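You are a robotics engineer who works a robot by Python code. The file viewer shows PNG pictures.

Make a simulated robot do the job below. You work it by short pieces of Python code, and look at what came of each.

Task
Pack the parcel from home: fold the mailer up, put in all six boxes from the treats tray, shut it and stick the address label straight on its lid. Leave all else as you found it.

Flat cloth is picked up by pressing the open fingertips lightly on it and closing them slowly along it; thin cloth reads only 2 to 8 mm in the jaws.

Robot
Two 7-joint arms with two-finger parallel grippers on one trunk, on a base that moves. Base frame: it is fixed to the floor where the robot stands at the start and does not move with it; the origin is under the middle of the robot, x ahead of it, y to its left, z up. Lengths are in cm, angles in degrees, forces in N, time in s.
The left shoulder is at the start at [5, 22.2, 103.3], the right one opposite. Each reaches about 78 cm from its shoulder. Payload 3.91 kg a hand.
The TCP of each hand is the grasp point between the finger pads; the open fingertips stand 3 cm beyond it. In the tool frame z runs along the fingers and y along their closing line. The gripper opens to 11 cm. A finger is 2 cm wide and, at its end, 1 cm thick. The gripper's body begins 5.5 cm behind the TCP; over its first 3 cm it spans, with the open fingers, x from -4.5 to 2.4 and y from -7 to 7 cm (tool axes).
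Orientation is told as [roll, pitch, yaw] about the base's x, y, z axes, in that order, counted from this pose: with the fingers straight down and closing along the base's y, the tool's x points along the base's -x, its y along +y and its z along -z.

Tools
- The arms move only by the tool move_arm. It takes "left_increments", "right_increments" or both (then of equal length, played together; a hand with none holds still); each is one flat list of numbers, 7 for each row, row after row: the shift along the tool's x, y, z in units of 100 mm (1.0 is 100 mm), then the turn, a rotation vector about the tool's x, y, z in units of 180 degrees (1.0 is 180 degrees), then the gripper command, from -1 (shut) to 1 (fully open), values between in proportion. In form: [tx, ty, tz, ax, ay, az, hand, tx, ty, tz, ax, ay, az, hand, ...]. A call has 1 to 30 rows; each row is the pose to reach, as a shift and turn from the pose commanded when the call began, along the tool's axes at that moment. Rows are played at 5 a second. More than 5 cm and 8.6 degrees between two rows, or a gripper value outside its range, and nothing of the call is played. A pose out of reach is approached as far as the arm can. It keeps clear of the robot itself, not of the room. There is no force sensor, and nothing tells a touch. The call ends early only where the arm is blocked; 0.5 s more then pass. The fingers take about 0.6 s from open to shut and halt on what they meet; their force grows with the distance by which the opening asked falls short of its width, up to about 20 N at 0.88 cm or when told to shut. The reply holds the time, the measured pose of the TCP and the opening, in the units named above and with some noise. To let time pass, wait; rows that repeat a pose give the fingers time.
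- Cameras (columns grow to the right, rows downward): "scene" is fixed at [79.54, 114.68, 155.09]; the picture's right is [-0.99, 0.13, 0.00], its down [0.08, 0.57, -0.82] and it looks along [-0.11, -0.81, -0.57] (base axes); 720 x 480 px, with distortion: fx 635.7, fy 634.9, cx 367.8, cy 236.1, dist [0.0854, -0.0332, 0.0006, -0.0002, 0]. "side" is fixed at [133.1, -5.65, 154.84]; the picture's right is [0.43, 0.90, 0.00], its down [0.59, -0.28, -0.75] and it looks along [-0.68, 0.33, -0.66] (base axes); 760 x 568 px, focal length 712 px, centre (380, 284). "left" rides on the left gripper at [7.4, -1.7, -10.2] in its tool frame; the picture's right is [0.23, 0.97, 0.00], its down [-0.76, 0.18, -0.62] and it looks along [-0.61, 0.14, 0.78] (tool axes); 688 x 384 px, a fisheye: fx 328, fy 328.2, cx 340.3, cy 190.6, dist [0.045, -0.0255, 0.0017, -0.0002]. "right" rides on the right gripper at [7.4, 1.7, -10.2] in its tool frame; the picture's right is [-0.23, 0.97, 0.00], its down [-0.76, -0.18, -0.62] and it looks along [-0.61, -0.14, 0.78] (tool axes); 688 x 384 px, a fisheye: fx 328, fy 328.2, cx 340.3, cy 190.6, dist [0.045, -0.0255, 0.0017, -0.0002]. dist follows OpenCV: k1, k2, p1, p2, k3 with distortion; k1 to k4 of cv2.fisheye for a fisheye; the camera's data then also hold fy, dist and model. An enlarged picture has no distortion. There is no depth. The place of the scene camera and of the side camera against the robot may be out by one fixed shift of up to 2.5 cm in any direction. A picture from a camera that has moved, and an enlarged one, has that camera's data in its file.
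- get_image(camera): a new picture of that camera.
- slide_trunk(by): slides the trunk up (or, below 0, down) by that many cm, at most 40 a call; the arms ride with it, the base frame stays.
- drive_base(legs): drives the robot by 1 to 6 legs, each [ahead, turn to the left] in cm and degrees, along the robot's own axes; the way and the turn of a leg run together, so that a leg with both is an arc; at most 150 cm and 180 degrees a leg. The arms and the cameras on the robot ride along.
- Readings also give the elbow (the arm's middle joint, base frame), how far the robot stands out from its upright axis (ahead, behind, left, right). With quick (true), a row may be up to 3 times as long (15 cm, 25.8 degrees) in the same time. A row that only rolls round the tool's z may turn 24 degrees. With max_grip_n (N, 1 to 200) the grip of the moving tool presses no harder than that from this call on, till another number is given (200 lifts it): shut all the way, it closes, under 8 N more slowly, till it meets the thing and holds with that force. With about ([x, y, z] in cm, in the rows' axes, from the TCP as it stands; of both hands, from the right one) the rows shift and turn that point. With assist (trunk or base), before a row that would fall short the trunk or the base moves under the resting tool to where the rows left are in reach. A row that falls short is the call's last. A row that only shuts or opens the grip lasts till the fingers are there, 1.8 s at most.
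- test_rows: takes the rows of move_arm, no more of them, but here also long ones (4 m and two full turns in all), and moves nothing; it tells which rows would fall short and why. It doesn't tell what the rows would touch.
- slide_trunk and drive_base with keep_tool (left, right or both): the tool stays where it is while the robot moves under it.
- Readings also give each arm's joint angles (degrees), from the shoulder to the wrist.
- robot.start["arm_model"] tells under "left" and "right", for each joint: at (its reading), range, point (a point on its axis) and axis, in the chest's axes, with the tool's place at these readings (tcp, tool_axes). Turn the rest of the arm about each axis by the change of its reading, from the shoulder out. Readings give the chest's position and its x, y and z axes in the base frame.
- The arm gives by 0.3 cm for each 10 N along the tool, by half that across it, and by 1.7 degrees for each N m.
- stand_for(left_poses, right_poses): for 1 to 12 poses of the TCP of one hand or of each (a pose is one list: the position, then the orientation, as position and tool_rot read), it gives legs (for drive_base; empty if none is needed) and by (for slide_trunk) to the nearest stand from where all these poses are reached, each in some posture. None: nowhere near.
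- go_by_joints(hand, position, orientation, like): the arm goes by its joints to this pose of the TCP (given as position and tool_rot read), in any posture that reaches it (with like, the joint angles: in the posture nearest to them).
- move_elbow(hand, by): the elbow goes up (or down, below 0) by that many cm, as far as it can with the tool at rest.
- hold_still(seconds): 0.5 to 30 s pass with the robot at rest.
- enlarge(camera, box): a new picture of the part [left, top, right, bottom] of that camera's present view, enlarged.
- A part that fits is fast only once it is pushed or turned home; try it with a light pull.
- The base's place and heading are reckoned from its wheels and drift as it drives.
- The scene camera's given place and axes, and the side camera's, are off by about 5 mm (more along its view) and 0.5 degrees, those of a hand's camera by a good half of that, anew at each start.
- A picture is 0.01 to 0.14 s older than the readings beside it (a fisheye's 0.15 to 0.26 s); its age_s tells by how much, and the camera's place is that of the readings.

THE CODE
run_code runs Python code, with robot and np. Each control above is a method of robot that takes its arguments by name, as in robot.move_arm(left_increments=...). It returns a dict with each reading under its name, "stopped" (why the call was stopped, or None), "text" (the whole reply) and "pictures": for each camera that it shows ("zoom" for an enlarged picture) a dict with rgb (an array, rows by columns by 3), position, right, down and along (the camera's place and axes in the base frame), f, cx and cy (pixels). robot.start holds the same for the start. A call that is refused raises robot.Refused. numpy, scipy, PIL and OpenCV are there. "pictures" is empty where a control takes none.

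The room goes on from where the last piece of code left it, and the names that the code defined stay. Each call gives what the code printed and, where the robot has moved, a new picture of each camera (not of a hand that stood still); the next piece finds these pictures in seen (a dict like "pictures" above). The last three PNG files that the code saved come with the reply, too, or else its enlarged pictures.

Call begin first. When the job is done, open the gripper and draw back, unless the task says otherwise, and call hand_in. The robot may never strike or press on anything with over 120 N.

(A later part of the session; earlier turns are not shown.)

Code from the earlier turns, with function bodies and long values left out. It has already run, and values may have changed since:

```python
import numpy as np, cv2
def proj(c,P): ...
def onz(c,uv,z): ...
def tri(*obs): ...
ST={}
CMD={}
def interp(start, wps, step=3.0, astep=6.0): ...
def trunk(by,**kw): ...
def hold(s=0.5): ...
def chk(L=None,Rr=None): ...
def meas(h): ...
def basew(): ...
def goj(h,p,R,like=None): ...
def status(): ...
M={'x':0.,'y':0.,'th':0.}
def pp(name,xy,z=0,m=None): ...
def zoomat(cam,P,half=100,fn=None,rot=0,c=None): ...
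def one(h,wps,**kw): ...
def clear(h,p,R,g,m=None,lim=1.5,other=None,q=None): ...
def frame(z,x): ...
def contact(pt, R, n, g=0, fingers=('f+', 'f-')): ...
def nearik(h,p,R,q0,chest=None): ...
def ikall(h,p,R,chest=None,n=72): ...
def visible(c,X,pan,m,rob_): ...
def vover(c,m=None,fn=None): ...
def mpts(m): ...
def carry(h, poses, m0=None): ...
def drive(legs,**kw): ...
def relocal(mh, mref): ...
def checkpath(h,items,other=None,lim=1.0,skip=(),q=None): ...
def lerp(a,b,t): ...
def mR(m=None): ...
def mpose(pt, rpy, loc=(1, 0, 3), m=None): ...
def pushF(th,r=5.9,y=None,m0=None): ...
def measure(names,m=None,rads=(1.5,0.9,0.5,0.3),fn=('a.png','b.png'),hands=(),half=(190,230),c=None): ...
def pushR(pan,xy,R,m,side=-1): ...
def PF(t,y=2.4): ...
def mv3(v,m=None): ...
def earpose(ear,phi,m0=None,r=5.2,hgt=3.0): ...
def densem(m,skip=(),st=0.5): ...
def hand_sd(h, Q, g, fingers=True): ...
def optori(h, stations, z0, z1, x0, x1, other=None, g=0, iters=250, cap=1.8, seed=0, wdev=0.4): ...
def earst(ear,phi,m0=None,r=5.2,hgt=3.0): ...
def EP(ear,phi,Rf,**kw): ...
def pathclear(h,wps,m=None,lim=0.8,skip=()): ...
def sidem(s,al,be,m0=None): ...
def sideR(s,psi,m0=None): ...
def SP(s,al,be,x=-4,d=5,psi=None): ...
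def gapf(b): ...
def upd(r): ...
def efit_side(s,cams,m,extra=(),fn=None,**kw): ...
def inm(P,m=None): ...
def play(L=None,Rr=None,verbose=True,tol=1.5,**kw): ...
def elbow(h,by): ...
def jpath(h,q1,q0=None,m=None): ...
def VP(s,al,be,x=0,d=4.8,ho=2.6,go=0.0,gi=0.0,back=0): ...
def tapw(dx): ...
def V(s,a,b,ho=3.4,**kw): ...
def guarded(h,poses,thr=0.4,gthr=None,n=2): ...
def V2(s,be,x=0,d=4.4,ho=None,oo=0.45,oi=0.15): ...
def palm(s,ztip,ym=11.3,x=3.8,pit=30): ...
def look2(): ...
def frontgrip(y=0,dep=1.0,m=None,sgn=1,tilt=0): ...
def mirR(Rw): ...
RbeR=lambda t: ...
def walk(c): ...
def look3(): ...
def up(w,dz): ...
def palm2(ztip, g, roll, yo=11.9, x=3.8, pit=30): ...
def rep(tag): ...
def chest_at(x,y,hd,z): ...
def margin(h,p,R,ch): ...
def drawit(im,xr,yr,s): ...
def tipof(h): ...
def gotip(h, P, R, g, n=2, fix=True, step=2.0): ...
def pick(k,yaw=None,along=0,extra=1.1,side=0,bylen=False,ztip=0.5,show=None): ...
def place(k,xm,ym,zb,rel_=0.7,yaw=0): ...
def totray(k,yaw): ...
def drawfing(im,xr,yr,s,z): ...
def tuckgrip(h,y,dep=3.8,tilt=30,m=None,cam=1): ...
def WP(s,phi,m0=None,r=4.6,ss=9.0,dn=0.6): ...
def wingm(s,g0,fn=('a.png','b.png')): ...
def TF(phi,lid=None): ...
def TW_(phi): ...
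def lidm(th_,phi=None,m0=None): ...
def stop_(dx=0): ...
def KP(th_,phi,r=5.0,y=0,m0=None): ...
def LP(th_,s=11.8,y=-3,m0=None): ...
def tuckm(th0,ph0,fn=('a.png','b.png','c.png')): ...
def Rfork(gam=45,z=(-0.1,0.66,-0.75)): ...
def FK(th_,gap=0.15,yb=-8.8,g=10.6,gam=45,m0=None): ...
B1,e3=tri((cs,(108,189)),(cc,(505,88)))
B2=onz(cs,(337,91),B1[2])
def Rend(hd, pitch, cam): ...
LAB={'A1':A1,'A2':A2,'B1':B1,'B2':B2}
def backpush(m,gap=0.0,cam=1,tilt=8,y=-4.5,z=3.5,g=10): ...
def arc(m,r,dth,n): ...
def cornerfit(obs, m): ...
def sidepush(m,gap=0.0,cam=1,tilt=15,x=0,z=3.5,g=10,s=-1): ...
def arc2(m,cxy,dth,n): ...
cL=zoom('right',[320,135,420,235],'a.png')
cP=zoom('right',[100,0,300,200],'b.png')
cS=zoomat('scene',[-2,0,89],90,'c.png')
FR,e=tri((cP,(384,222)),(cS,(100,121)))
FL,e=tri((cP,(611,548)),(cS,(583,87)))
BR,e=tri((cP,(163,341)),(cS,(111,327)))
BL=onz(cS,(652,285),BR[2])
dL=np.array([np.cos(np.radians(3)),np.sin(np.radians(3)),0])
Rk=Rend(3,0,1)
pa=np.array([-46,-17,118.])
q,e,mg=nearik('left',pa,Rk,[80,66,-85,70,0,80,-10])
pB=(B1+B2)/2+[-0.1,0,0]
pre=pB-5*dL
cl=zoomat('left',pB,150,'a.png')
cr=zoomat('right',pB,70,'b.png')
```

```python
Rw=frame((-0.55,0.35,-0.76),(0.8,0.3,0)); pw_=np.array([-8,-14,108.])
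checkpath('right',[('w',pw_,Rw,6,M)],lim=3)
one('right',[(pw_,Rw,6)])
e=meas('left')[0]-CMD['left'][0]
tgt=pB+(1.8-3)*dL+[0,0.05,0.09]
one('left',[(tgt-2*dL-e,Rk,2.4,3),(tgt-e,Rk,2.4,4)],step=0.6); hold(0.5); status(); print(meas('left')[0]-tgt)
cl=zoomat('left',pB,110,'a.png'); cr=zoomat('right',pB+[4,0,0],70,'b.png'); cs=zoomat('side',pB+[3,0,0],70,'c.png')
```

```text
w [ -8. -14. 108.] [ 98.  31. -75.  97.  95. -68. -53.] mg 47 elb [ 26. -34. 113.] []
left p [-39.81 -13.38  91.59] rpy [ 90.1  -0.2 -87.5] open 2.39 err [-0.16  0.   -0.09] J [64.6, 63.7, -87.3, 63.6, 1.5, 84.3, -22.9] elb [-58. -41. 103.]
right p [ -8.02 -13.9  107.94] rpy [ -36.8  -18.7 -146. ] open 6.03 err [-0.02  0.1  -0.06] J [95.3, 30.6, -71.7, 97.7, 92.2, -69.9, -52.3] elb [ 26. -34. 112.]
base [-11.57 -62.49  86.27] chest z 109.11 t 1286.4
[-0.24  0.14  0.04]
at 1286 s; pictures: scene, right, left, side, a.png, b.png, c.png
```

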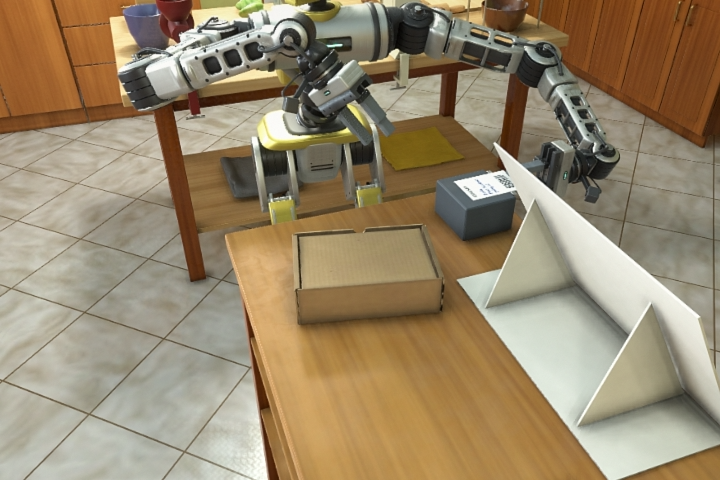

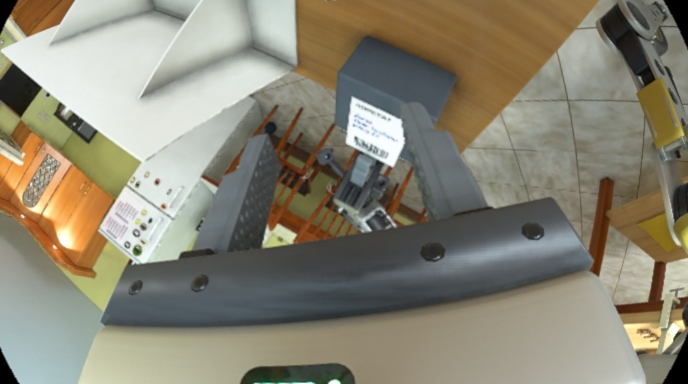

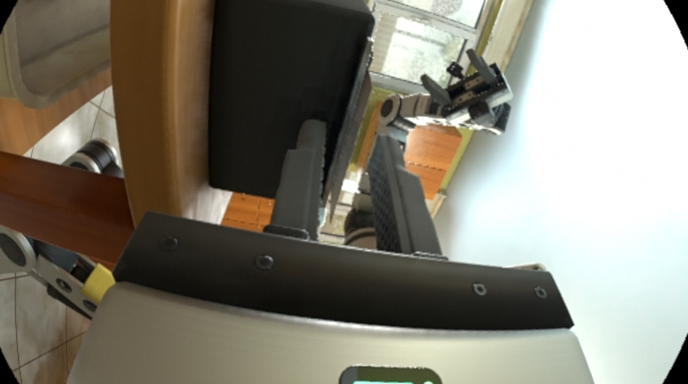

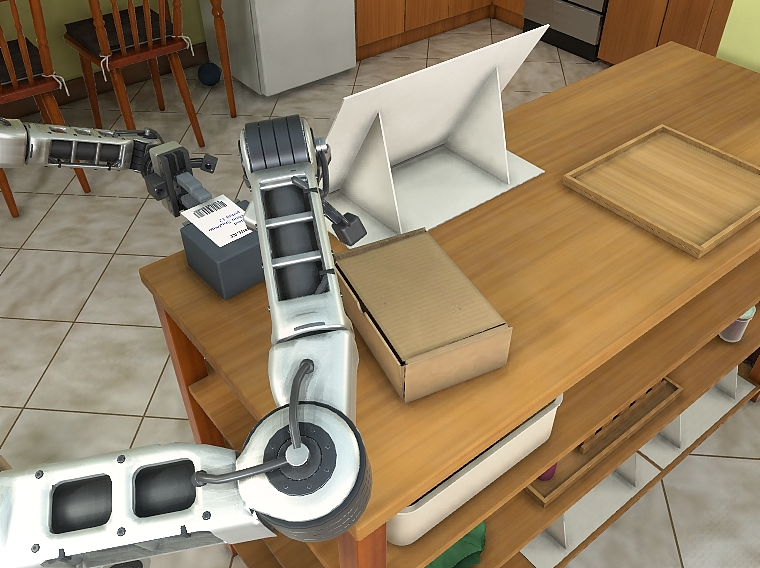

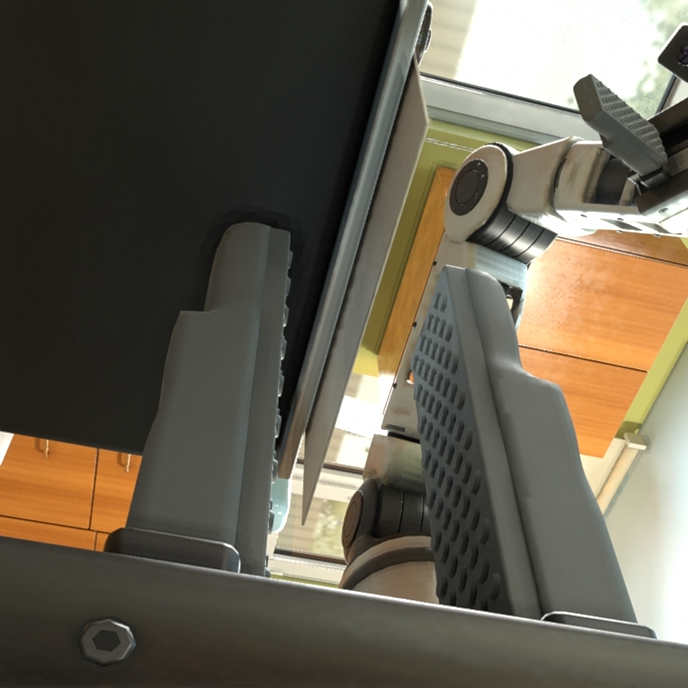

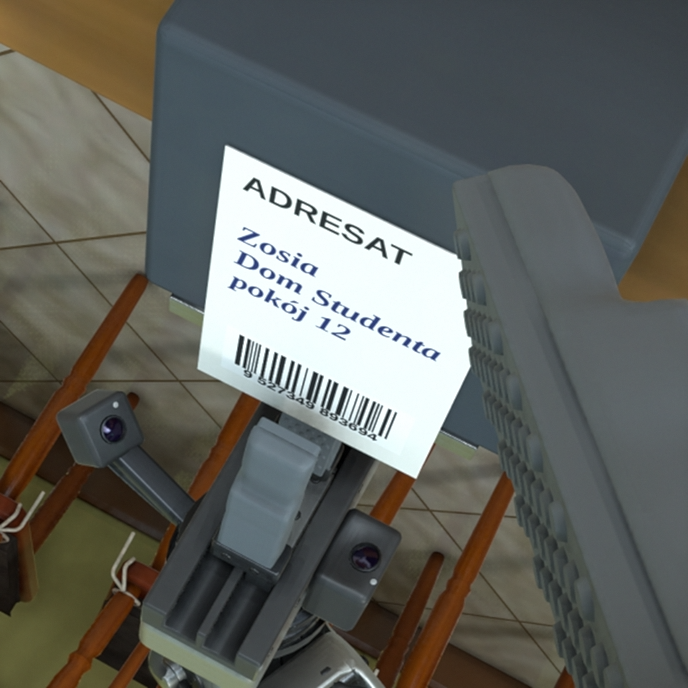

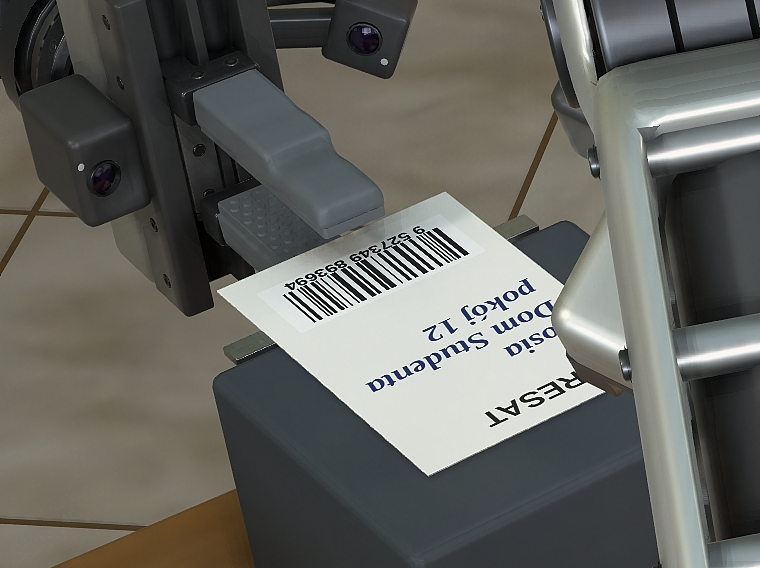

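```python
p0=CMD['left'][0]+0.15*dL
one('left',[(p0,None,2.4,2),(p0,None,1.2,2),(p0,None,0,4)]); hold(0.5); status()
cs=zoomat('side',pB+[3,0,0],70,'a.png')
one('left',[(p0+[0,0,0.6],None,0,4)],step=0.2); hold(0.5); print(meas('left')[0]-CMD['left'][0],ST['left_opening'])
cs=zoomat('side',pB+[3,0,0],70,'b.png'); cc=zoomat('scene',pB+[6,0,0],55,'c.png')
```

```text
left p [-39.49 -13.49  91.48] rpy [ 90.1  -0.2 -87.5] open 0.02 err [ 0.01 -0.11 -0.2 ] J [64.6, 63.6, -87.2, 63.9, 1.4, 83.9, -22.8] elb [-58. -41. 103.]
right p [ -8.02 -13.9  107.94] rpy [ -36.8  -18.7 -146. ] open 6.03 err [-0.02  0.1  -0.06] J [95.3, 30.6, -71.7, 97.7, 92.2, -69.9, -52.3] elb [ 26. -34. 112.]
base [-11.57 -62.49  86.27] chest z 109.11 t 1289.2
[-0.   -0.11 -0.15] 0.02
at 1291 s; pictures: scene, left, side, a.png, b.png, c.png
```

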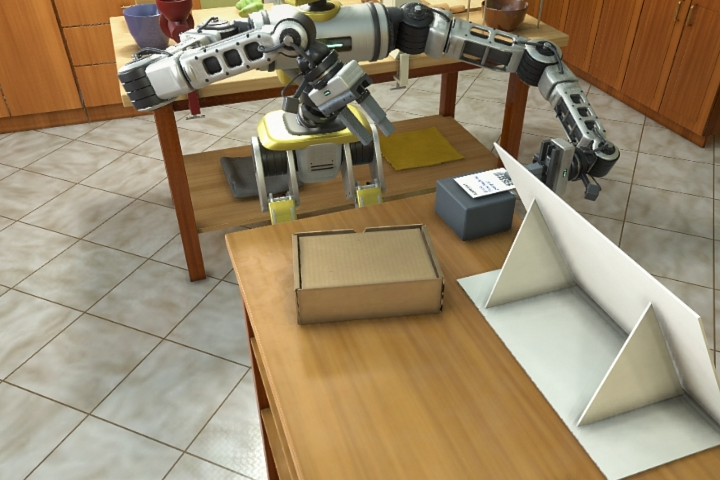

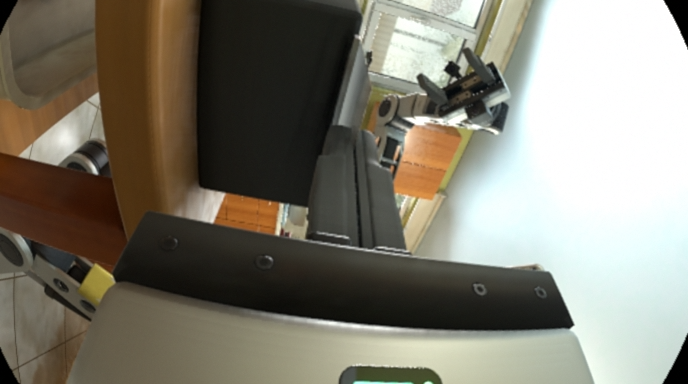

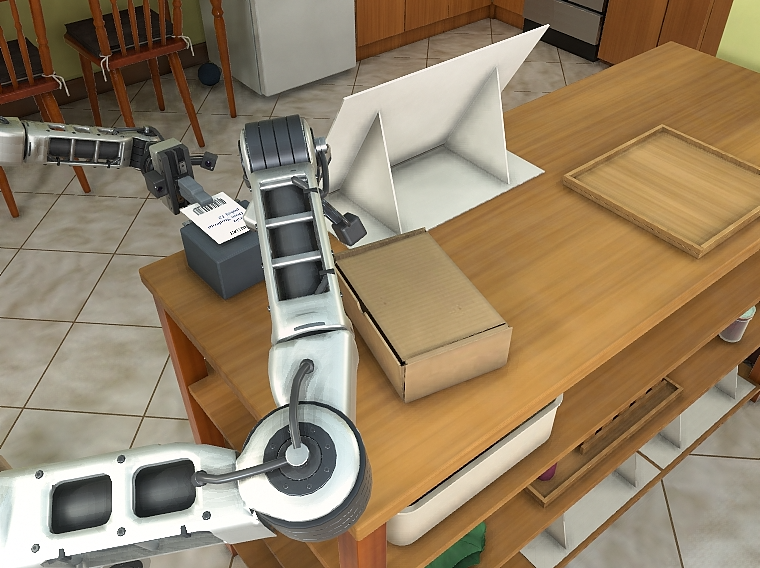

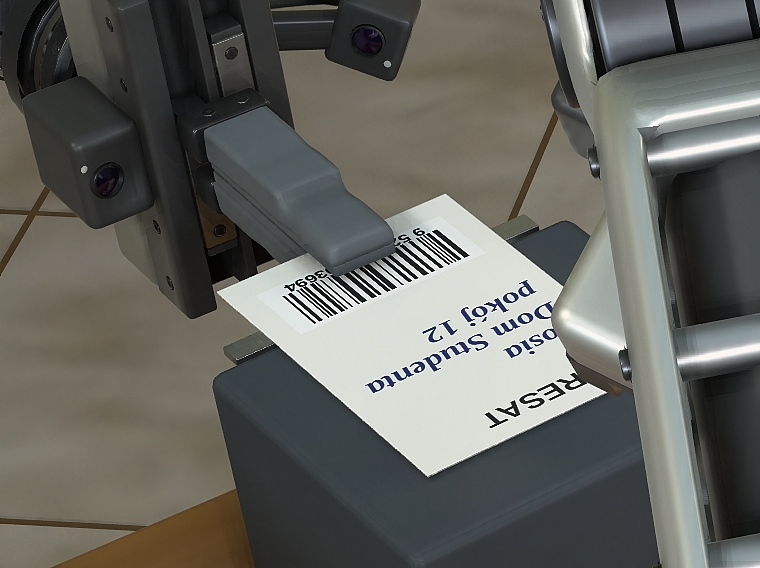

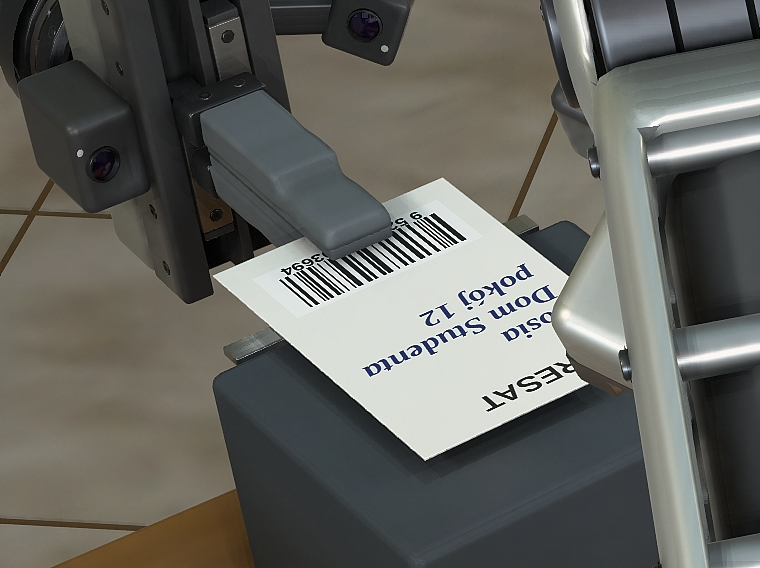

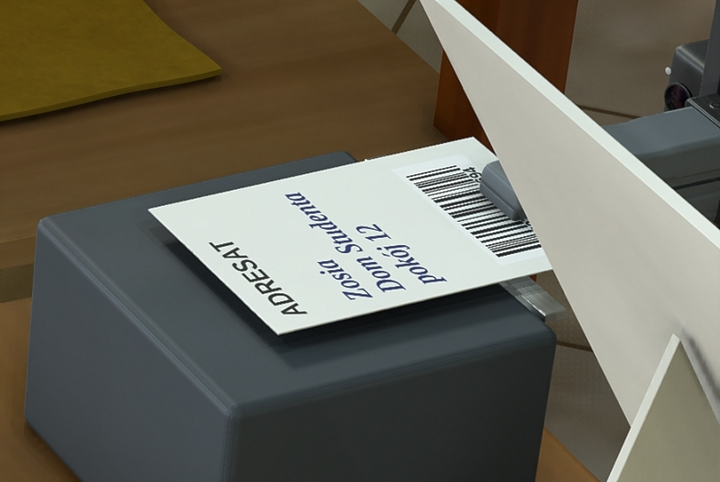

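```python
one('right',[(np.array([14,-14,112.]),None,None)])
p0=CMD['left'][0].copy()
one('left',[(p0+[0,0,3],None,0),(p0+[0,-2,12],None,0,2)],step=1.5)
pe=pp('base',(-8,-2.1),18); print(pe)
wp=[(np.array([-30,-17,104.]),Rend(15,0,1),0),(np.array([-20,-16,104.]),Rend(38,0,1),0),(np.array([-10,-13,103.5]),Rend(62,0,1),0),(pe,Rend(77.1,0,1),0)]
checkpath('left',[(i,w[0],w[1],0,M) for i,w in enumerate(wp)],lim=4)
L=interp(CMD['left'],wp,2,4)
tips=np.array([p+R@np.array([x,0,12.6]) for p,R,g in L for x in(-3.8,3.8)]); print(tips[::4].round(0))
print(chk(L,None)); status()
```

```text
[ -1.99  -8.37 102.3 ]
0 [-30. -17. 104.] [ 78.  80. -85. 108.   3.  43.  -9.] mg 36 elb [-62. -47. 107.] []
1 [-20. -16. 104.] [ 64.  68. -71. 129.  -3. -11.  -8.] mg 15 elb [-60. -43. 104.] []
2 [-10.  -13.  103.5] [ 64.  34. -75. 125. -11. -62. -14.] mg 19 elb [-47. -32.  98.] []
3 [ -2.   -8.4 102.3] [ 66.   9. -77. 100. -20. -77. -12.] mg 32 elb [-35. -29.  97.] []
[[-25. -18. 104.]
 [-21. -18. 104.]
 [-17. -17. 104.]
 [-14. -15. 104.]
 [-11. -13. 104.]
 [ -8. -11. 104.]
 [ -5.  -9. 104.]
 [ -3.  -6. 104.]
 [ -1.  -4. 104.]
 [  1.  -1. 103.]
 [  4.   2. 103.]]
(True, 'every row is in reach')
left p [-39.58 -15.51 104.22] rpy [ 90.1  -0.2 -87.5] open 0.02 err [-0.08 -0.13 -0.06] J [78.5, 75.2, -84.3, 80.7, -0.7, 78.3, -5.6] elb [-61. -45. 107.]
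right p [ 14.07 -13.98 112.05] rpy [ -36.8  -18.7 -146. ] open 6.03 err [0.07 0.02 0.05] J [95.8, 55.7, -63.8, 89.2, 110.0, -83.7, -82.5] elb [ 35. -43. 112.]
base [-11.57 -62.5   86.27] chest z 108.76 t 1295.1
at 1295 s; pictures: scene, right, left, side
```

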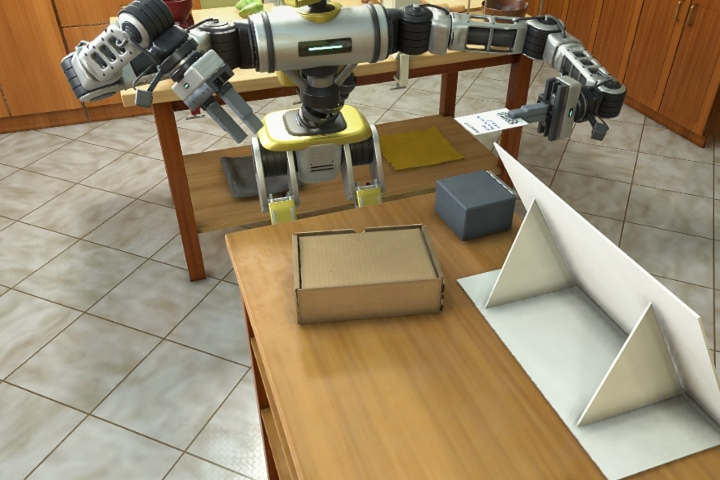

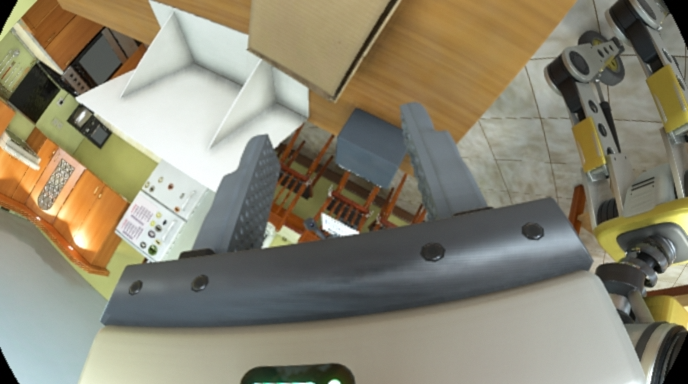

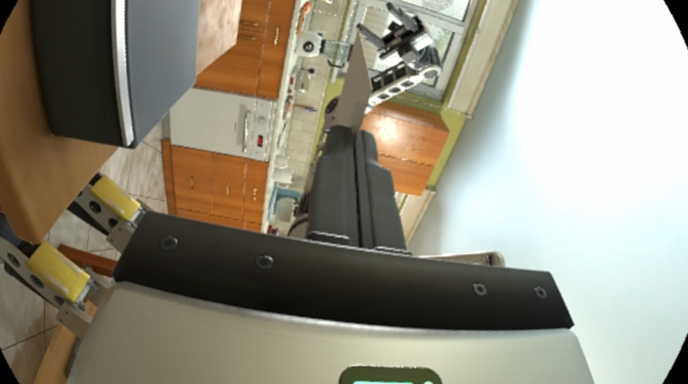

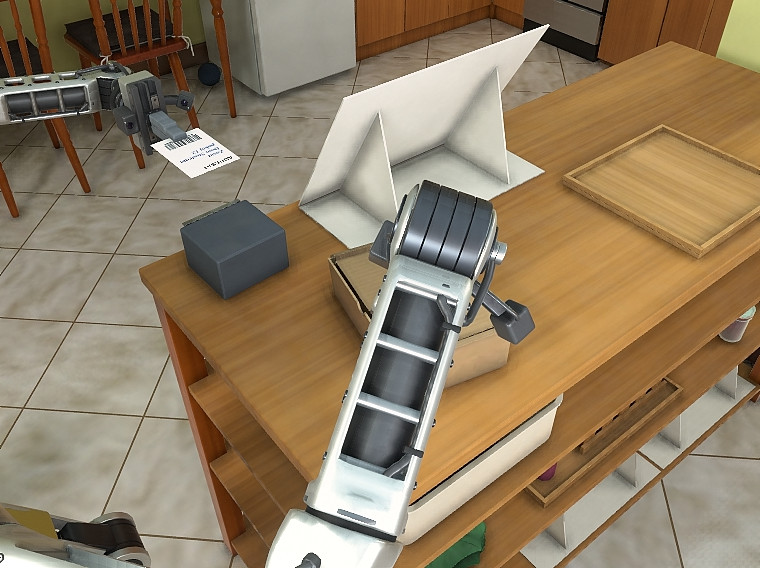

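```python
one('left',wp[:2],step=1.5,astep=4); status()
if ST['left_elbow'][2]>98:
    one('left',wp[2:3],step=1.5,astep=4); status()
```

```text
left p [-20.07 -16.17 103.9 ] rpy [ 89.9  -0.2 -52.4] open 0.02 err [-0.07 -0.17 -0.1 ] J [55.8, 67.2, -62.7, 128.8, 11.6, -10.5, -24.4] elb [-59. -43. 102.]
right p [ 13.99 -13.91 112.16] rpy [ -36.8  -18.7 -146. ] open 6.03 err [-0.01  0.09  0.16] J [95.5, 55.7, -63.6, 89.3, 109.9, -83.7, -82.5] elb [ 35. -43. 112.]
base [-11.57 -62.49  86.27] chest z 108.81 t 1298.2
left p [-10.15 -13.3  103.52] rpy [ 89.9  -0.2 -28.3] open 0.02 err [-0.15 -0.3   0.02] J [48.8, 29.3, -59.0, 125.3, -10.3, -59.3, -29.4] elb [-45. -34.  92.]
right p [ 13.96 -13.92 112.18] rpy [ -36.8  -18.7 -146. ] open 6.03 err [-0.04  0.08  0.18] J [95.4, 55.8, -63.6, 89.4, 109.8, -83.5, -82.6] elb [ 35. -42. 112.]
base [-11.57 -62.5   86.27] chest z 108.96 t 1300.0
at 1300 s; pictures: scene, left, side
```

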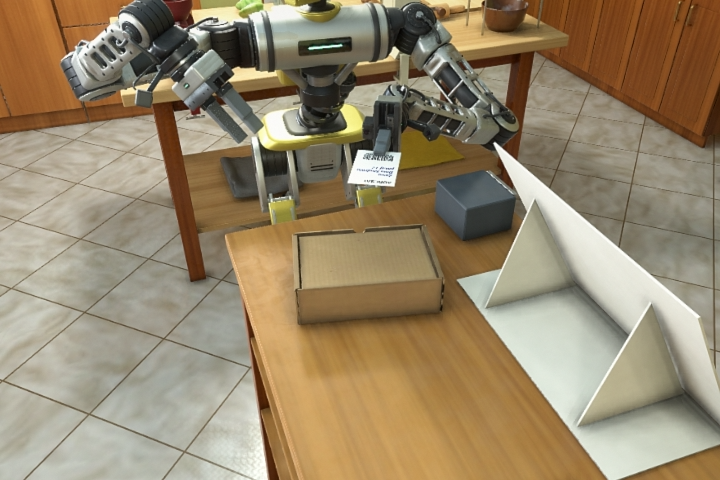

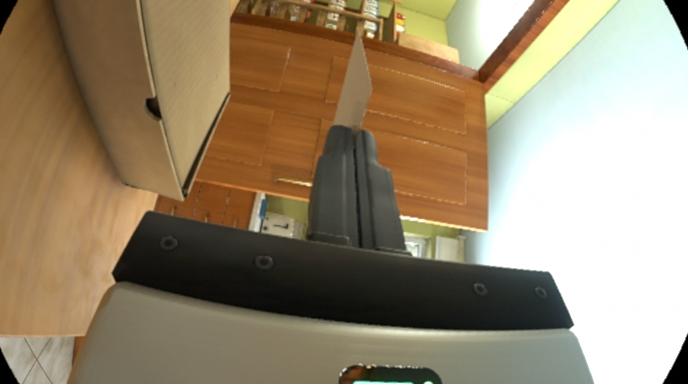

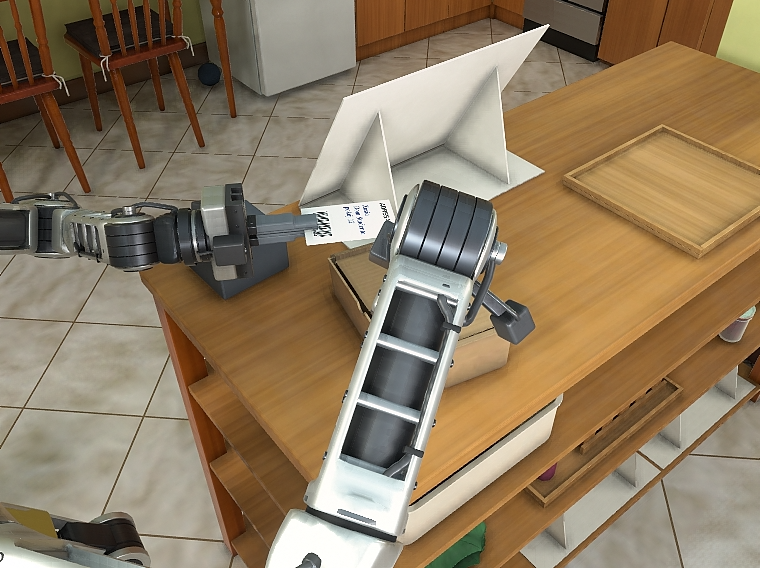

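```python
elbow('left',14)
one('right',[(np.array([20,-12,114.]),None,None)])
one('left',wp[3:],step=1.5,astep=4); hold(0.5); status()
P=tipof('left')+5*meas('left')[1][:,2]
cc=zoomat('scene',P+[0,0,-4],75,'a.png'); cs=zoomat('side',P+[0,0,-4],100,'b.png'); cr=zoomat('right',P+[0,0,-4],110,'c.png')
```

```text
None [85.3, 36.2, -95.9, 125.4, -10.3, -65.2, 5.6] [-47.7  -29.86 106.18]
left p [ -2.    -8.56 102.21] rpy [ 89.9  -0.1 -13.1] open 0.02 err [-0.01 -0.19 -0.09] J [83.0, 10.6, -94.2, 101.2, -8.3, -81.7, 4.3] elb [-35. -27. 104.]
right p [ 19.95 -12.08 114.01] rpy [ -36.7  -18.7 -146. ] open 6.03 err [-0.05 -0.08  0.01] J [98.5, 53.6, -61.7, 73.7, 110.2, -92.2, -93.1] elb [ 35. -42. 112.]
base [-11.57 -62.49  86.27] chest z 108.25 t 1305.0
at 1305 s; pictures: scene, right, left, side, a.png, b.png, c.png
```

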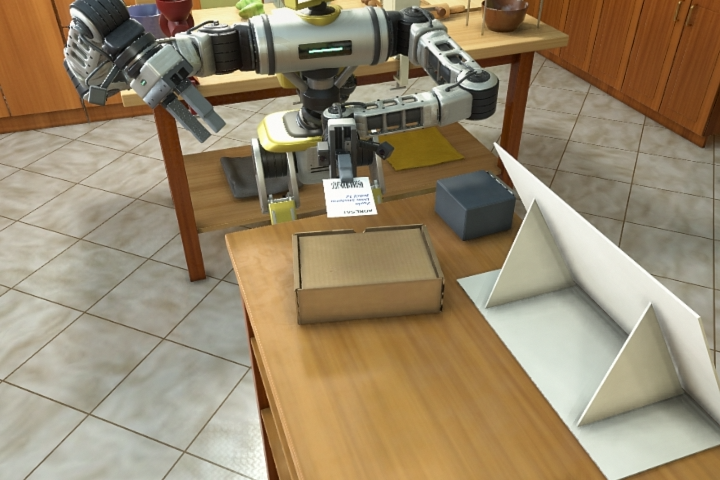

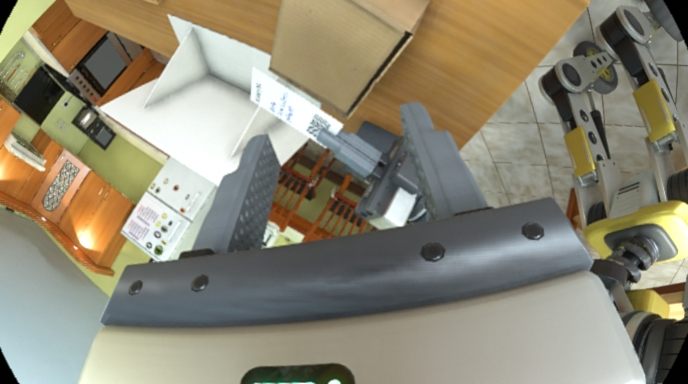

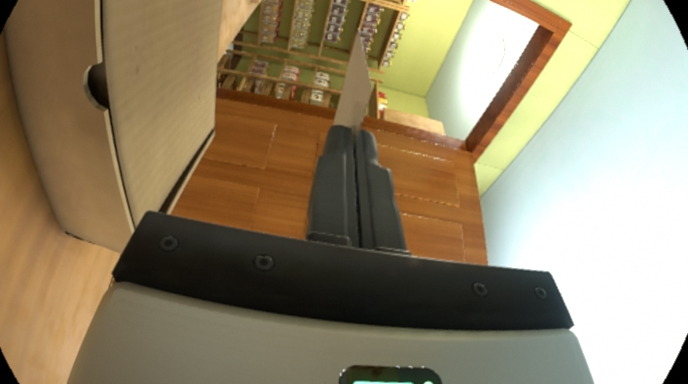

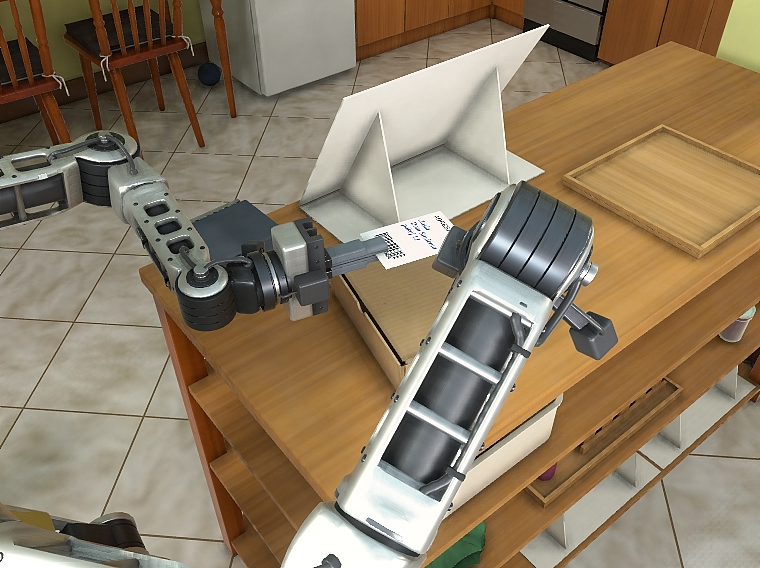

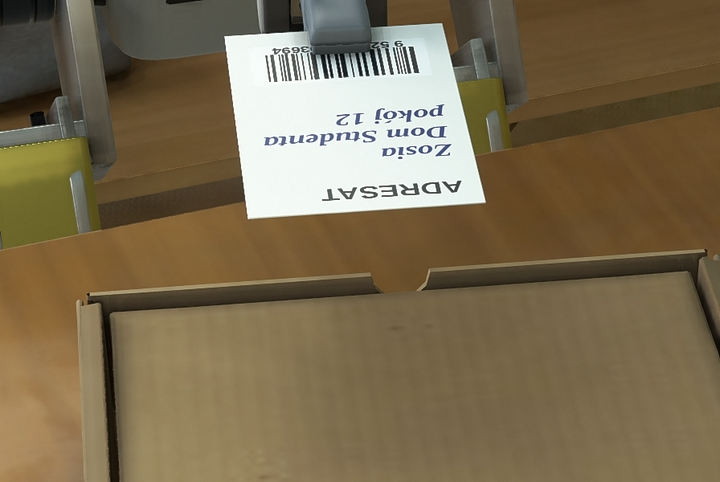

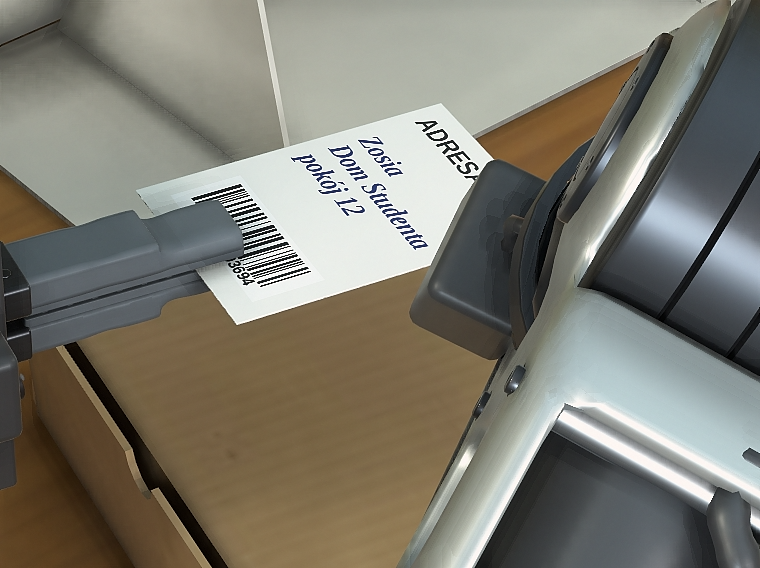

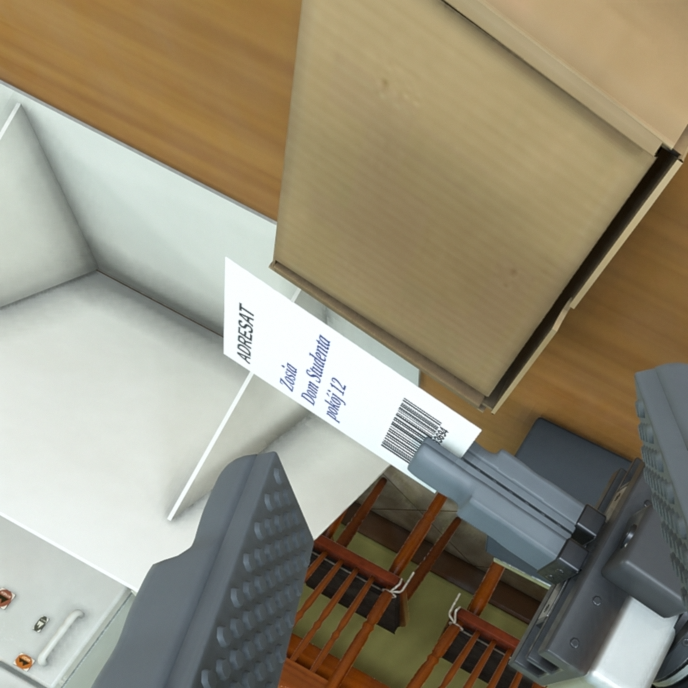

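```python
p,R=meas('left')
C={}
C['BR'],e1=tri((cc,(224,36)),(cs,(237,324))); C['BL'],e2=tri((cc,(442,23)),(cs,(136,190))); C['AL'],e3=tri((cc,(485,202)),(cs,(442,103))); C['AR']=onz(cc,(248,219),C['AL'][2]+C['BR'][2]-C['BL'][2])
print(e1,e2,e3)
for k,v in C.items(): print(k,v,'tool',(v-p)@R)
print('dir',np.degrees(np.arctan2(*(C['AL']+C['AR']-C['BL']-C['BR'])[[1,0]])),np.degrees(np.arctan2(*(C['AL']+C['BL']-C['AR']-C['BR'])[[1,0]]))-90,'hand',np.degrees(np.arctan2(R[1,2],R[0,2])))
print([ (k,proj(cr,v).round(0)) for k,v in C.items()])
print('lid corners in mailer',[inm(v).round(2) for v in(FR,FL,BR,BL)])
def Rpin(z=(0.45,0.35,-0.82),x=(-0.3,-1,0)): return mR()@frame(z,x)
for z,x in[((0.45,0.35,-0.82),(0,-1,0)),((0.4,0.45,-0.8),(0.6,-0.8,0)),((0.5,0.5,-0.7),(0.7,-0.7,0)),((0.5,0.5,-0.7),(-0.7,-0.7,0)),((0.35,0.55,-0.76),(1,0,0))]:
    Rp=Rpin(z,x); pr=contact(pp('base',(4,-2.1),7.25),Rp,(0,0,-1),0)
    checkpath('right',[((z,x),pr,Rp,0,M)],other=(pp('base',(-6.6,-2.1),9.6),Rend(77.1,11,1),0),lim=9,skip=('f+-','f--lid','f--back','f--tuck','-wing','-base','-in','-sp','-out','-fe','-be','-front','-back','-tuck','table'))
```

```text
1.6244858695387927e-05 0.01379060592648657 0.018751953731908026
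BR [  2.11  -8.77 102.21] tool [-4.05 -0.    0.72]
BL [ -5.31  -7.09 102.15] tool [ 3.56 -0.05  0.68]
AL [ -2.75   3.99 102.15] tool [ 3.59 -0.03 12.05]
AR [  4.64   2.39 102.21] tool [-3.97  0.02 12.17]
dir 77.12789343295287 77.46371448720248 hand 76.87357262332912
[('BR', array([494., 437.])), ('BL', array([443., 497.])), ('AL', array([232., 354.])), ('AR', array([236., 258.]))]
lid corners in mailer [array([ -6.88, -10.73,   6.94]), array([-7.08, 10.76,  6.79]), array([  7.61, -10.62,   7.38]), array([ 7.73, 10.6 ,  7.38])]
((0.45, 0.35, -0.82), (0, -1, 0)) [ 0.8  2.5 94.8] [ 86.  20. -78.  63.  74. -64. -43.] mg 43 elb [ 21. -31. 107.] ['f--other 6.0', 'body-lid 4.3', 'body-other 2.3', 'wrist-other 6.0', 'cam-lid 6.8', 'arm-other 6.5']
((0.4, 0.45, -0.8), (0.6, -0.8, 0)) [ 1.1  2.3 94.6] [ 85.  23. -77.  62.  81. -61. -82.] mg 46 elb [ 22. -32. 106.] ['f--other 5.5', 'body-lid 3.8', 'body-other 3.3', 'wrist-other 6.7', 'cam-lid 7.8', 'arm-other 7.6']
((0.5, 0.5, -0.7), (0.7, -0.7, 0)) [ 1.5  2.1 94.4] [ 81.  28. -75.  72.  73. -52. -82.] mg 51 elb [ 25. -33. 104.] ['f--other 4.8', 'body-lid 2.6', 'body-other 2.6', 'wrist-lid 8.7', 'wrist-other 5.6', 'cam-lid 7.2', 'arm-other 6.2']
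((0.5, 0.5, -0.7), (-0.7, -0.7, 0)) [ 1.5  2.1 94.4] [ 75.  26. -64.  72.  67. -58.   5.] mg 49 elb [ 24. -33. 102.] ['f--other 5.1', 'body-lid 4.9', 'body-other 1.7', 'wrist-lid 8.7', 'wrist-other 5.6', 'cam-lid 2.3', 'cam-other 4.0', 'arm-other 6.2']
((0.35, 0.55, -0.76), (1, 0, 0)) [ 1.7  2.8 94.7] [  83.   24.  -74.   58.   89.  -59. -134.] mg 38 elb [ 23. -32. 106.] ['f--other 5.9', 'body-lid 3.2', 'body-other 4.1', 'wrist-other 8.4']
at 1305 s; pictures: none, as the robot has not moved
```

```python
LT={k:(v-p)@R for k,v in C.items()}
def lay(pitch=9,dz=0,m=None,Y=-2.1):
    m=m or M; Rl=Rend(m['th']-0.3,pitch,1)
    return pp('base',(6.0,Y),7.33+dz,m)-Rl@np.array([-0.2,0,12.1]),Rl
pl,Rl=lay(); print(inm(pl))
for bx,by,hd in[(-11.6,-62.5,86.3),(-11.6,-62.5,98),(-11.6,-59.5,98),(-11.6,-59.5,104)]:
    ch=chest_at(bx,by,hd,108.5); o=[round(margin('left',pl,Rl,ch)),round(margin('left',pl-4*Rl[:,2],Rl,ch))]
    for z,x in[((0.1,0.6,-0.79),(1,0,0)),((0.2,0.55,-0.81),(1,0,0)),((0.15,0.45,-0.88),(0,-1,0))]:
        Rp=Rpin(z,x); pr=contact(pp('base',(5,-2.1),7.25),Rp,(0,0,-1),0); o.append(round(margin('right',pr,Rp,ch)))
    print(bx,by,hd,o)
for z,x in[((0.1,0.6,-0.79),(1,0,0)),((0.2,0.55,-0.81),(1,0,0)),((0.15,0.45,-0.88),(0,-1,0)),((0.1,0.6,-0.79),(0.6,-0.8,0))]:
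    Rp=Rpin(z,x); pr=contact(pp('base',(5,-2.1),7.25),Rp,(0,0,-1),0)
    print(z,x,[s for s in clear('right',pr,Rp,0,M,9,other=(pl,Rl,0)) if 'other' in s or 'body-lid' in s or 'cam-' in s])
print(clear('left',pl,Rl,0.6,M,4))
```

```text
[-5.95 -1.84  9.22]
-11.6 -62.5 86.3 [32, 34, -99, 30, -99]
-11.6 -62.5 98 [18, 21, 48, 52, 48]
-11.6 -59.5 98 [19, 21, 51, 53, 50]
-11.6 -59.5 104 [12, 15, 54, 56, 47]
(0.1, 0.6, -0.79) (1, 0, 0) ['f+-other 6.9', 'f--other 6.9', 'body-lid 3.7', 'body-other 6.4', 'cam-back 8.8', 'cam-lid 8.7', 'cam-spR 8.8']
(0.2, 0.55, -0.81) (1, 0, 0) ['f+-other 6.8', 'f--other 6.8', 'body-lid 3.9', 'body-other 5.7']
(0.15, 0.45, -0.88) (0, -1, 0) ['f+-other 6.1', 'f--other 7.6', 'body-lid 6.1', 'body-other 5.3', 'cam-back 8.6', 'cam-lid 7.6', 'cam-feR 8.4', 'cam-beR 8.1', 'cam-wingR 7.8', 'cam-outR 7.2', 'cam-spR 7.1', 'cam-inR 7.7']
(0.1, 0.6, -0.79) (0.6, -0.8, 0) ['f+-other 5.7', 'f--other 6.8', 'body-lid 3.8', 'body-other 6.0', 'cam-back 6.8', 'cam-lid 7.0', 'cam-beR 6.9', 'cam-wingR 7.1', 'cam-outR 6.6', 'cam-spR 6.5', 'cam-inR 7.1']
['f+-front 2.6', 'f+-lid 1.9', 'f+-tuck 2.9', 'f--front 0.5', 'f--lid 0.3', 'f--tuck 0.8', 'body-front 4.0']
at 1305 s; pictures: none, as the robot has not moved
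```

```python
drive([[3,5]],keep_tool='both'); hold(0.5); status()
def labcorners(c,guess,win=14):
    # fit the four straight edges of the white label in a zoomed picture
    from scipy.ndimage import map_coordinates
    g=cv2.GaussianBlur(c['rgb'].min(2).astype(np.float32),(0,0),0.8); U=[proj(c,P) for P in guess]; cen=np.mean(U,0); Ls=[]
    for a,b in zip(U,U[1:]+U[:1]):
        t=(b-a)/np.linalg.norm(b-a); n=np.array([t[1],-t[0]]); n*=np.sign((a-cen)@n); pts=[]
        for f in np.linspace(0.06,0.94,45):
            q=a+f*(b-a); s=np.arange(-win,win+.1,0.25); pr=map_coordinates(g,[q[1]+s*n[1],q[0]+s*n[0]],order=1,mode='nearest'); d=-np.gradient(pr)*4
            ok=(d>8)&(np.roll(pr,10)>170)
            if ok.any():
                j=np.where(ok)[0][-1]; lo=max(0,j-14); j=lo+np.argmax(d[lo:j+1]); pts.append(q+s[j]*n)
        pts=np.array(pts); best=None
        for i in range(len(pts)):
            for k in range(i+5,len(pts)):
                tt=pts[k]-pts[i]; tt/=np.linalg.norm(tt); inl=np.abs((pts-pts[i])@[tt[1],-tt[0]])<0.8
                if best is None or inl.sum()>best.sum(): best=inl
        Q=pts[best]; mu=Q.mean(0); tt=np.linalg.svd(Q-mu)[2][0]; Ls.append((mu,tt,len(Q)))
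    out=[]
    for (m0,t0,_),(m1,t1,_2) in zip(Ls[-1:]+Ls[:-1],Ls):
        s=np.linalg.solve(np.array([t0,-t1]).T,m1-m0); out.append(m0+s[0]*t0)
    return out,[l[2] for l in Ls]
KEYS=['BR','BL','AL','AR']
p,R=meas('left'); guess=[p+R@LT[k] for k in KEYS]; P=np.mean(guess,0)
cc=zoomat('scene',P+[0,0,-4],75,'a.png'); cs=zoomat('side',P+[0,0,-4],100,'b.png')
u1,n1=labcorners(cc,guess,20); u2,n2=labcorners(cs,guess,20); print(n1,n2)
for k,g_,a,b in zip(KEYS,guess,u1,u2):
    X,e=tri((cc,a),(cs,b)); print(k,a.round(0),b.round(0),X,round(e,2),'diff',X-g_)
```

```text
stopped None base W [-11.54 -59.56  91.17] out [54.0, 29.3, 29.3, 55.2]
left p [ -1.73  -8.79 102.14] rpy [ 89.8  -0.2 -13.1] open 0.02 err [-0.02  0.01  0.01] J [81.8, 4.7, -94.1, 102.2, -9.1, -83.9, 3.1] elb [-35. -26. 104.]
right p [ 20.01 -12.13 114.03] rpy [ -36.7  -18.7 -146. ] open 6.03 err [0. 0. 0.] J [97.6, 67.2, -60.2, 86.4, 113.4, -92.0, -88.3] elb [ 37. -41. 111.]
base [-11.54 -59.55  91.17] chest z 108.33 t 1307.2
[24, 45, 45, 45] [16, 45, 19, 29]
BR [241.  65.] [280. 301.] [  2.18  -8.81 102.21] 0.01 diff [-0.19  0.19  0.06]
BL [459.  51.] [177. 167.] [ -5.26  -7.17 102.16] 0.0 diff [-0.22  0.15  0.08]
AL [504. 231.] [481.  79.] [ -2.78   3.94 102.13] 0.0 diff [-0.29  0.18  0.07]
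AR [266. 248.] [598. 202.] [  4.65   2.32 102.18] 0.0 diff [-0.25  0.16  0.05]
at 1307 s; pictures: scene, side, a.png, b.png
```

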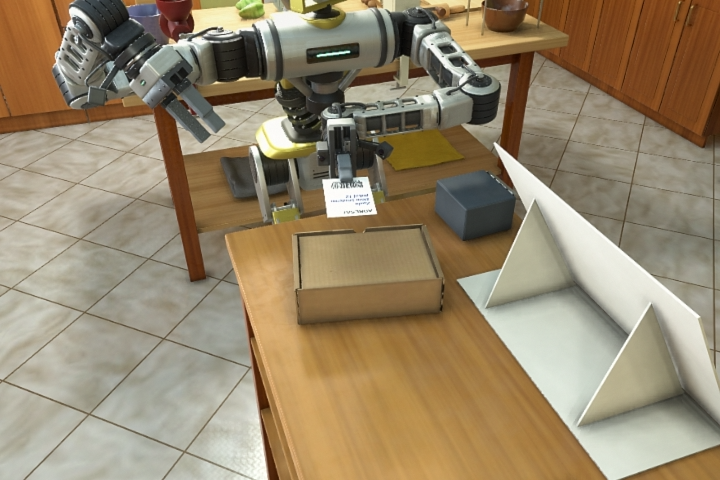

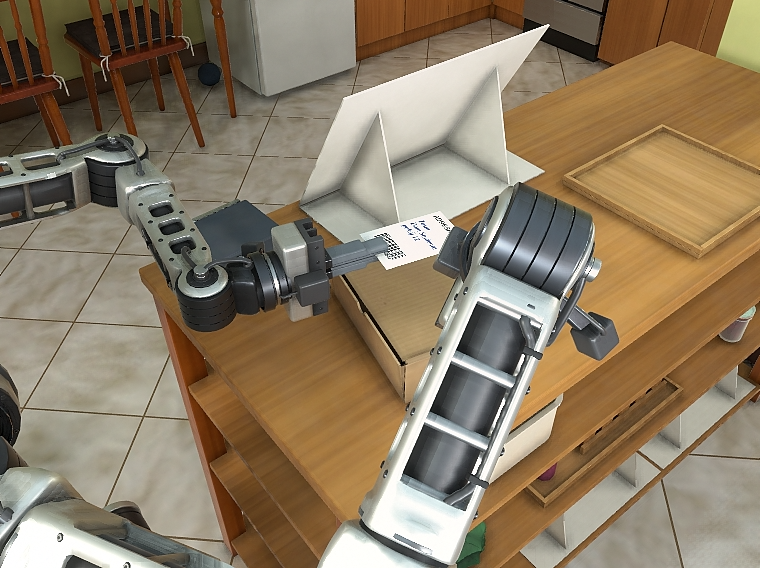

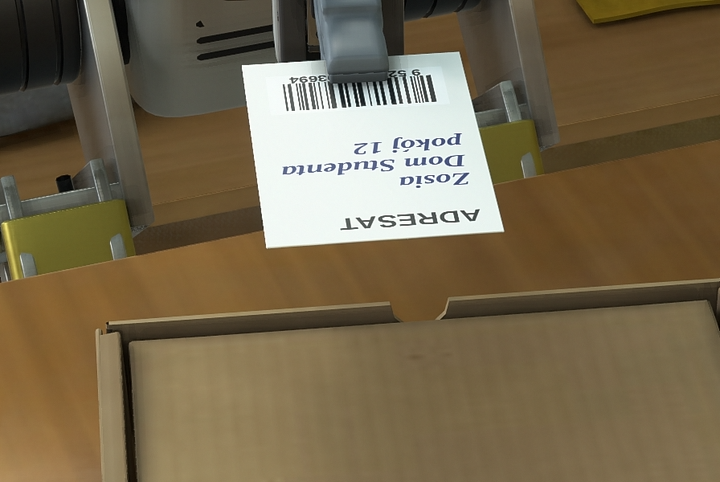

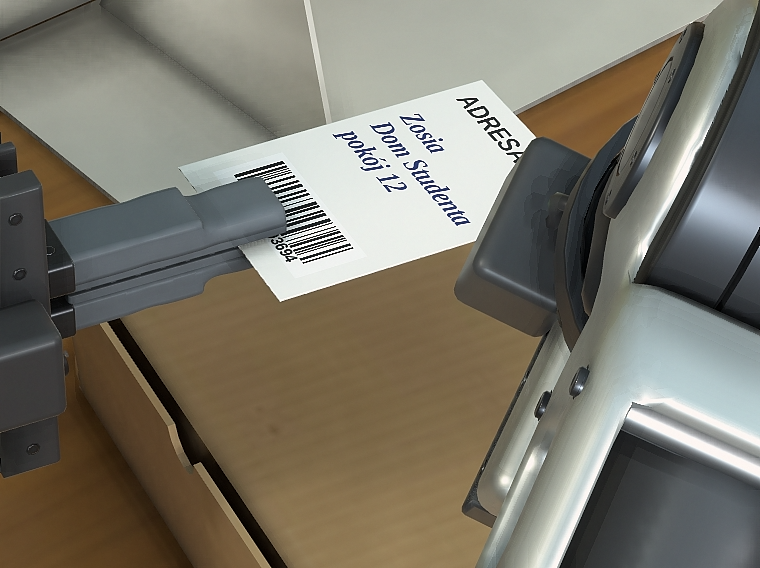

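```python
LT={k:(tri((cc,a),(cs,b))[0]-p)@R for k,a,b in zip(KEYS,u1,u2)}; print(LT)
LD={}
for k,a,b in[('FR',(100,121),(345,440)),('FL',(583,87),(147,153)),('BR',(111,327),(638,332)),('BL',(652,285),(408,71))]:
    LD[k],e=tri((cS,a),(CAMS[1],b)); print(k,LD[k],round(e,2),inm(LD[k]))
print('lid dir',np.degrees(np.arctan2(*(LD['BR']+LD['BL']-LD['FR']-LD['FL'])[[1,0]])),np.degrees(np.arctan2(*(LD['FL']+LD['BL']-LD['FR']-LD['BR'])[[1,0]]))-90)
ax=LT['AL']+LT['AR']-LT['BL']-LT['BR']; dyaw=np.degrees(np.arctan2(ax[0],ax[2])); print('label yaw in hand',dyaw)
def lay(pitch=9,dz=0,m=None,Y=-2.1,X=6.0):
    m=m or M; Rl=Rend(m['th']-dyaw,pitch,1)
    return pp('base',(X,Y),7.33+dz,m)-Rl@((LT['AL']+LT['AR'])/2),Rl
pl,Rl=lay(dz=1.2)
checkpath('left',[('l',pl,Rl,0,M)],lim=4)
one('left',[(pl+[0,0,3],Rl,0),(pl,Rl,0,3)],step=1,astep=3); hold(0.5); status()
def labmeas(guess,fn=('a.png','b.png')):
    P=np.mean(guess,0); cc=zoomat('scene',P,75,fn[0]); cs=zoomat('side',P,100,fn[1])
    u1,n1=labcorners(cc,guess,20); out=[]
    try: u2,n2=labcorners(cs,guess,20)
    except Exception: u2=None; n2=None
    print(n1,n2)
    for i,k in enumerate(KEYS):
        X1=onz(cc,u1[i],guess[i][2]); s='%s guess %s scene %s'%(k,inm(guess[i]).round(2),inm(X1).round(2))
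        if u2: X,e=tri((cc,u1[i]),(cs,u2[i])); s+=' tri %s %.2f'%(inm(X).round(2),e)
        print(s); out.append(X1)
    return out
p,R=meas('left'); o=labmeas([p+R@LT[k] for k in KEYS])
```

```text
{'BR': array([-3.81,  0.05,  0.87]), 'BL': array([3.81, 0.03, 0.78]), 'AL': array([ 3.92,  0.04, 12.16]), 'AR': array([-3.69,  0.07, 12.27])}
FR [ 6.69 -9.57 91.01] 0.04 [ -7.23 -10.83   6.71]
FL [-14.31  -4.9   90.78] 0.05 [-7.37 10.69  6.48]
BR [ 9.97  4.52 91.35] 0.02 [  7.23 -10.88   7.05]
BL [-11.09   9.25  91.11] 0.08 [ 7.14 10.7   6.81]
lid dir 77.02841942745218 77.3929457918027
label yaw in hand 0.5725622180210863
l [-1.6 -6.5 94.7] [ 77.   4. -97.  95.  -6. -77.   4.] mg 27 elb [-35. -26. 101.] ['f+-front 3.4', 'f+-lid 2.7', 'f+-tuck 3.7', 'f--front 1.9', 'f--lid 1.8', 'f--tuck 2.2']
left p [-1.65 -6.28 94.66] rpy [ 81.2  -0.2 -13.3] open 0.02 err [-0.08  0.21 -0.02] J [76.2, 4.1, -96.5, 94.3, -6.7, -76.5, 4.4] elb [-35. -26. 101.]
right p [ 20.01 -12.12 114.03] rpy [ -36.7  -18.7 -146. ] open 6.03 err [0.   0.01 0.  ] J [97.3, 67.4, -60.2, 86.6, 113.5, -91.7, -88.4] elb [ 37. -41. 111.]
base [-11.54 -59.55  91.17] chest z 108.62 t 1309.8
[22, 45, 45, 45] None
BR guess [-5.05 -5.78 10.29] scene [-5.14 -5.96 10.29]
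BL guess [-5.08  1.84 10.26] scene [-5.19  1.65 10.26]
AL guess [6.17 1.86 8.53] scene [6.08 1.64 8.53]
AR guess [ 6.22 -5.75  8.57] scene [ 6.13 -5.97  8.57]
at 1310 s; pictures: scene, left, side, a.png, b.png
```

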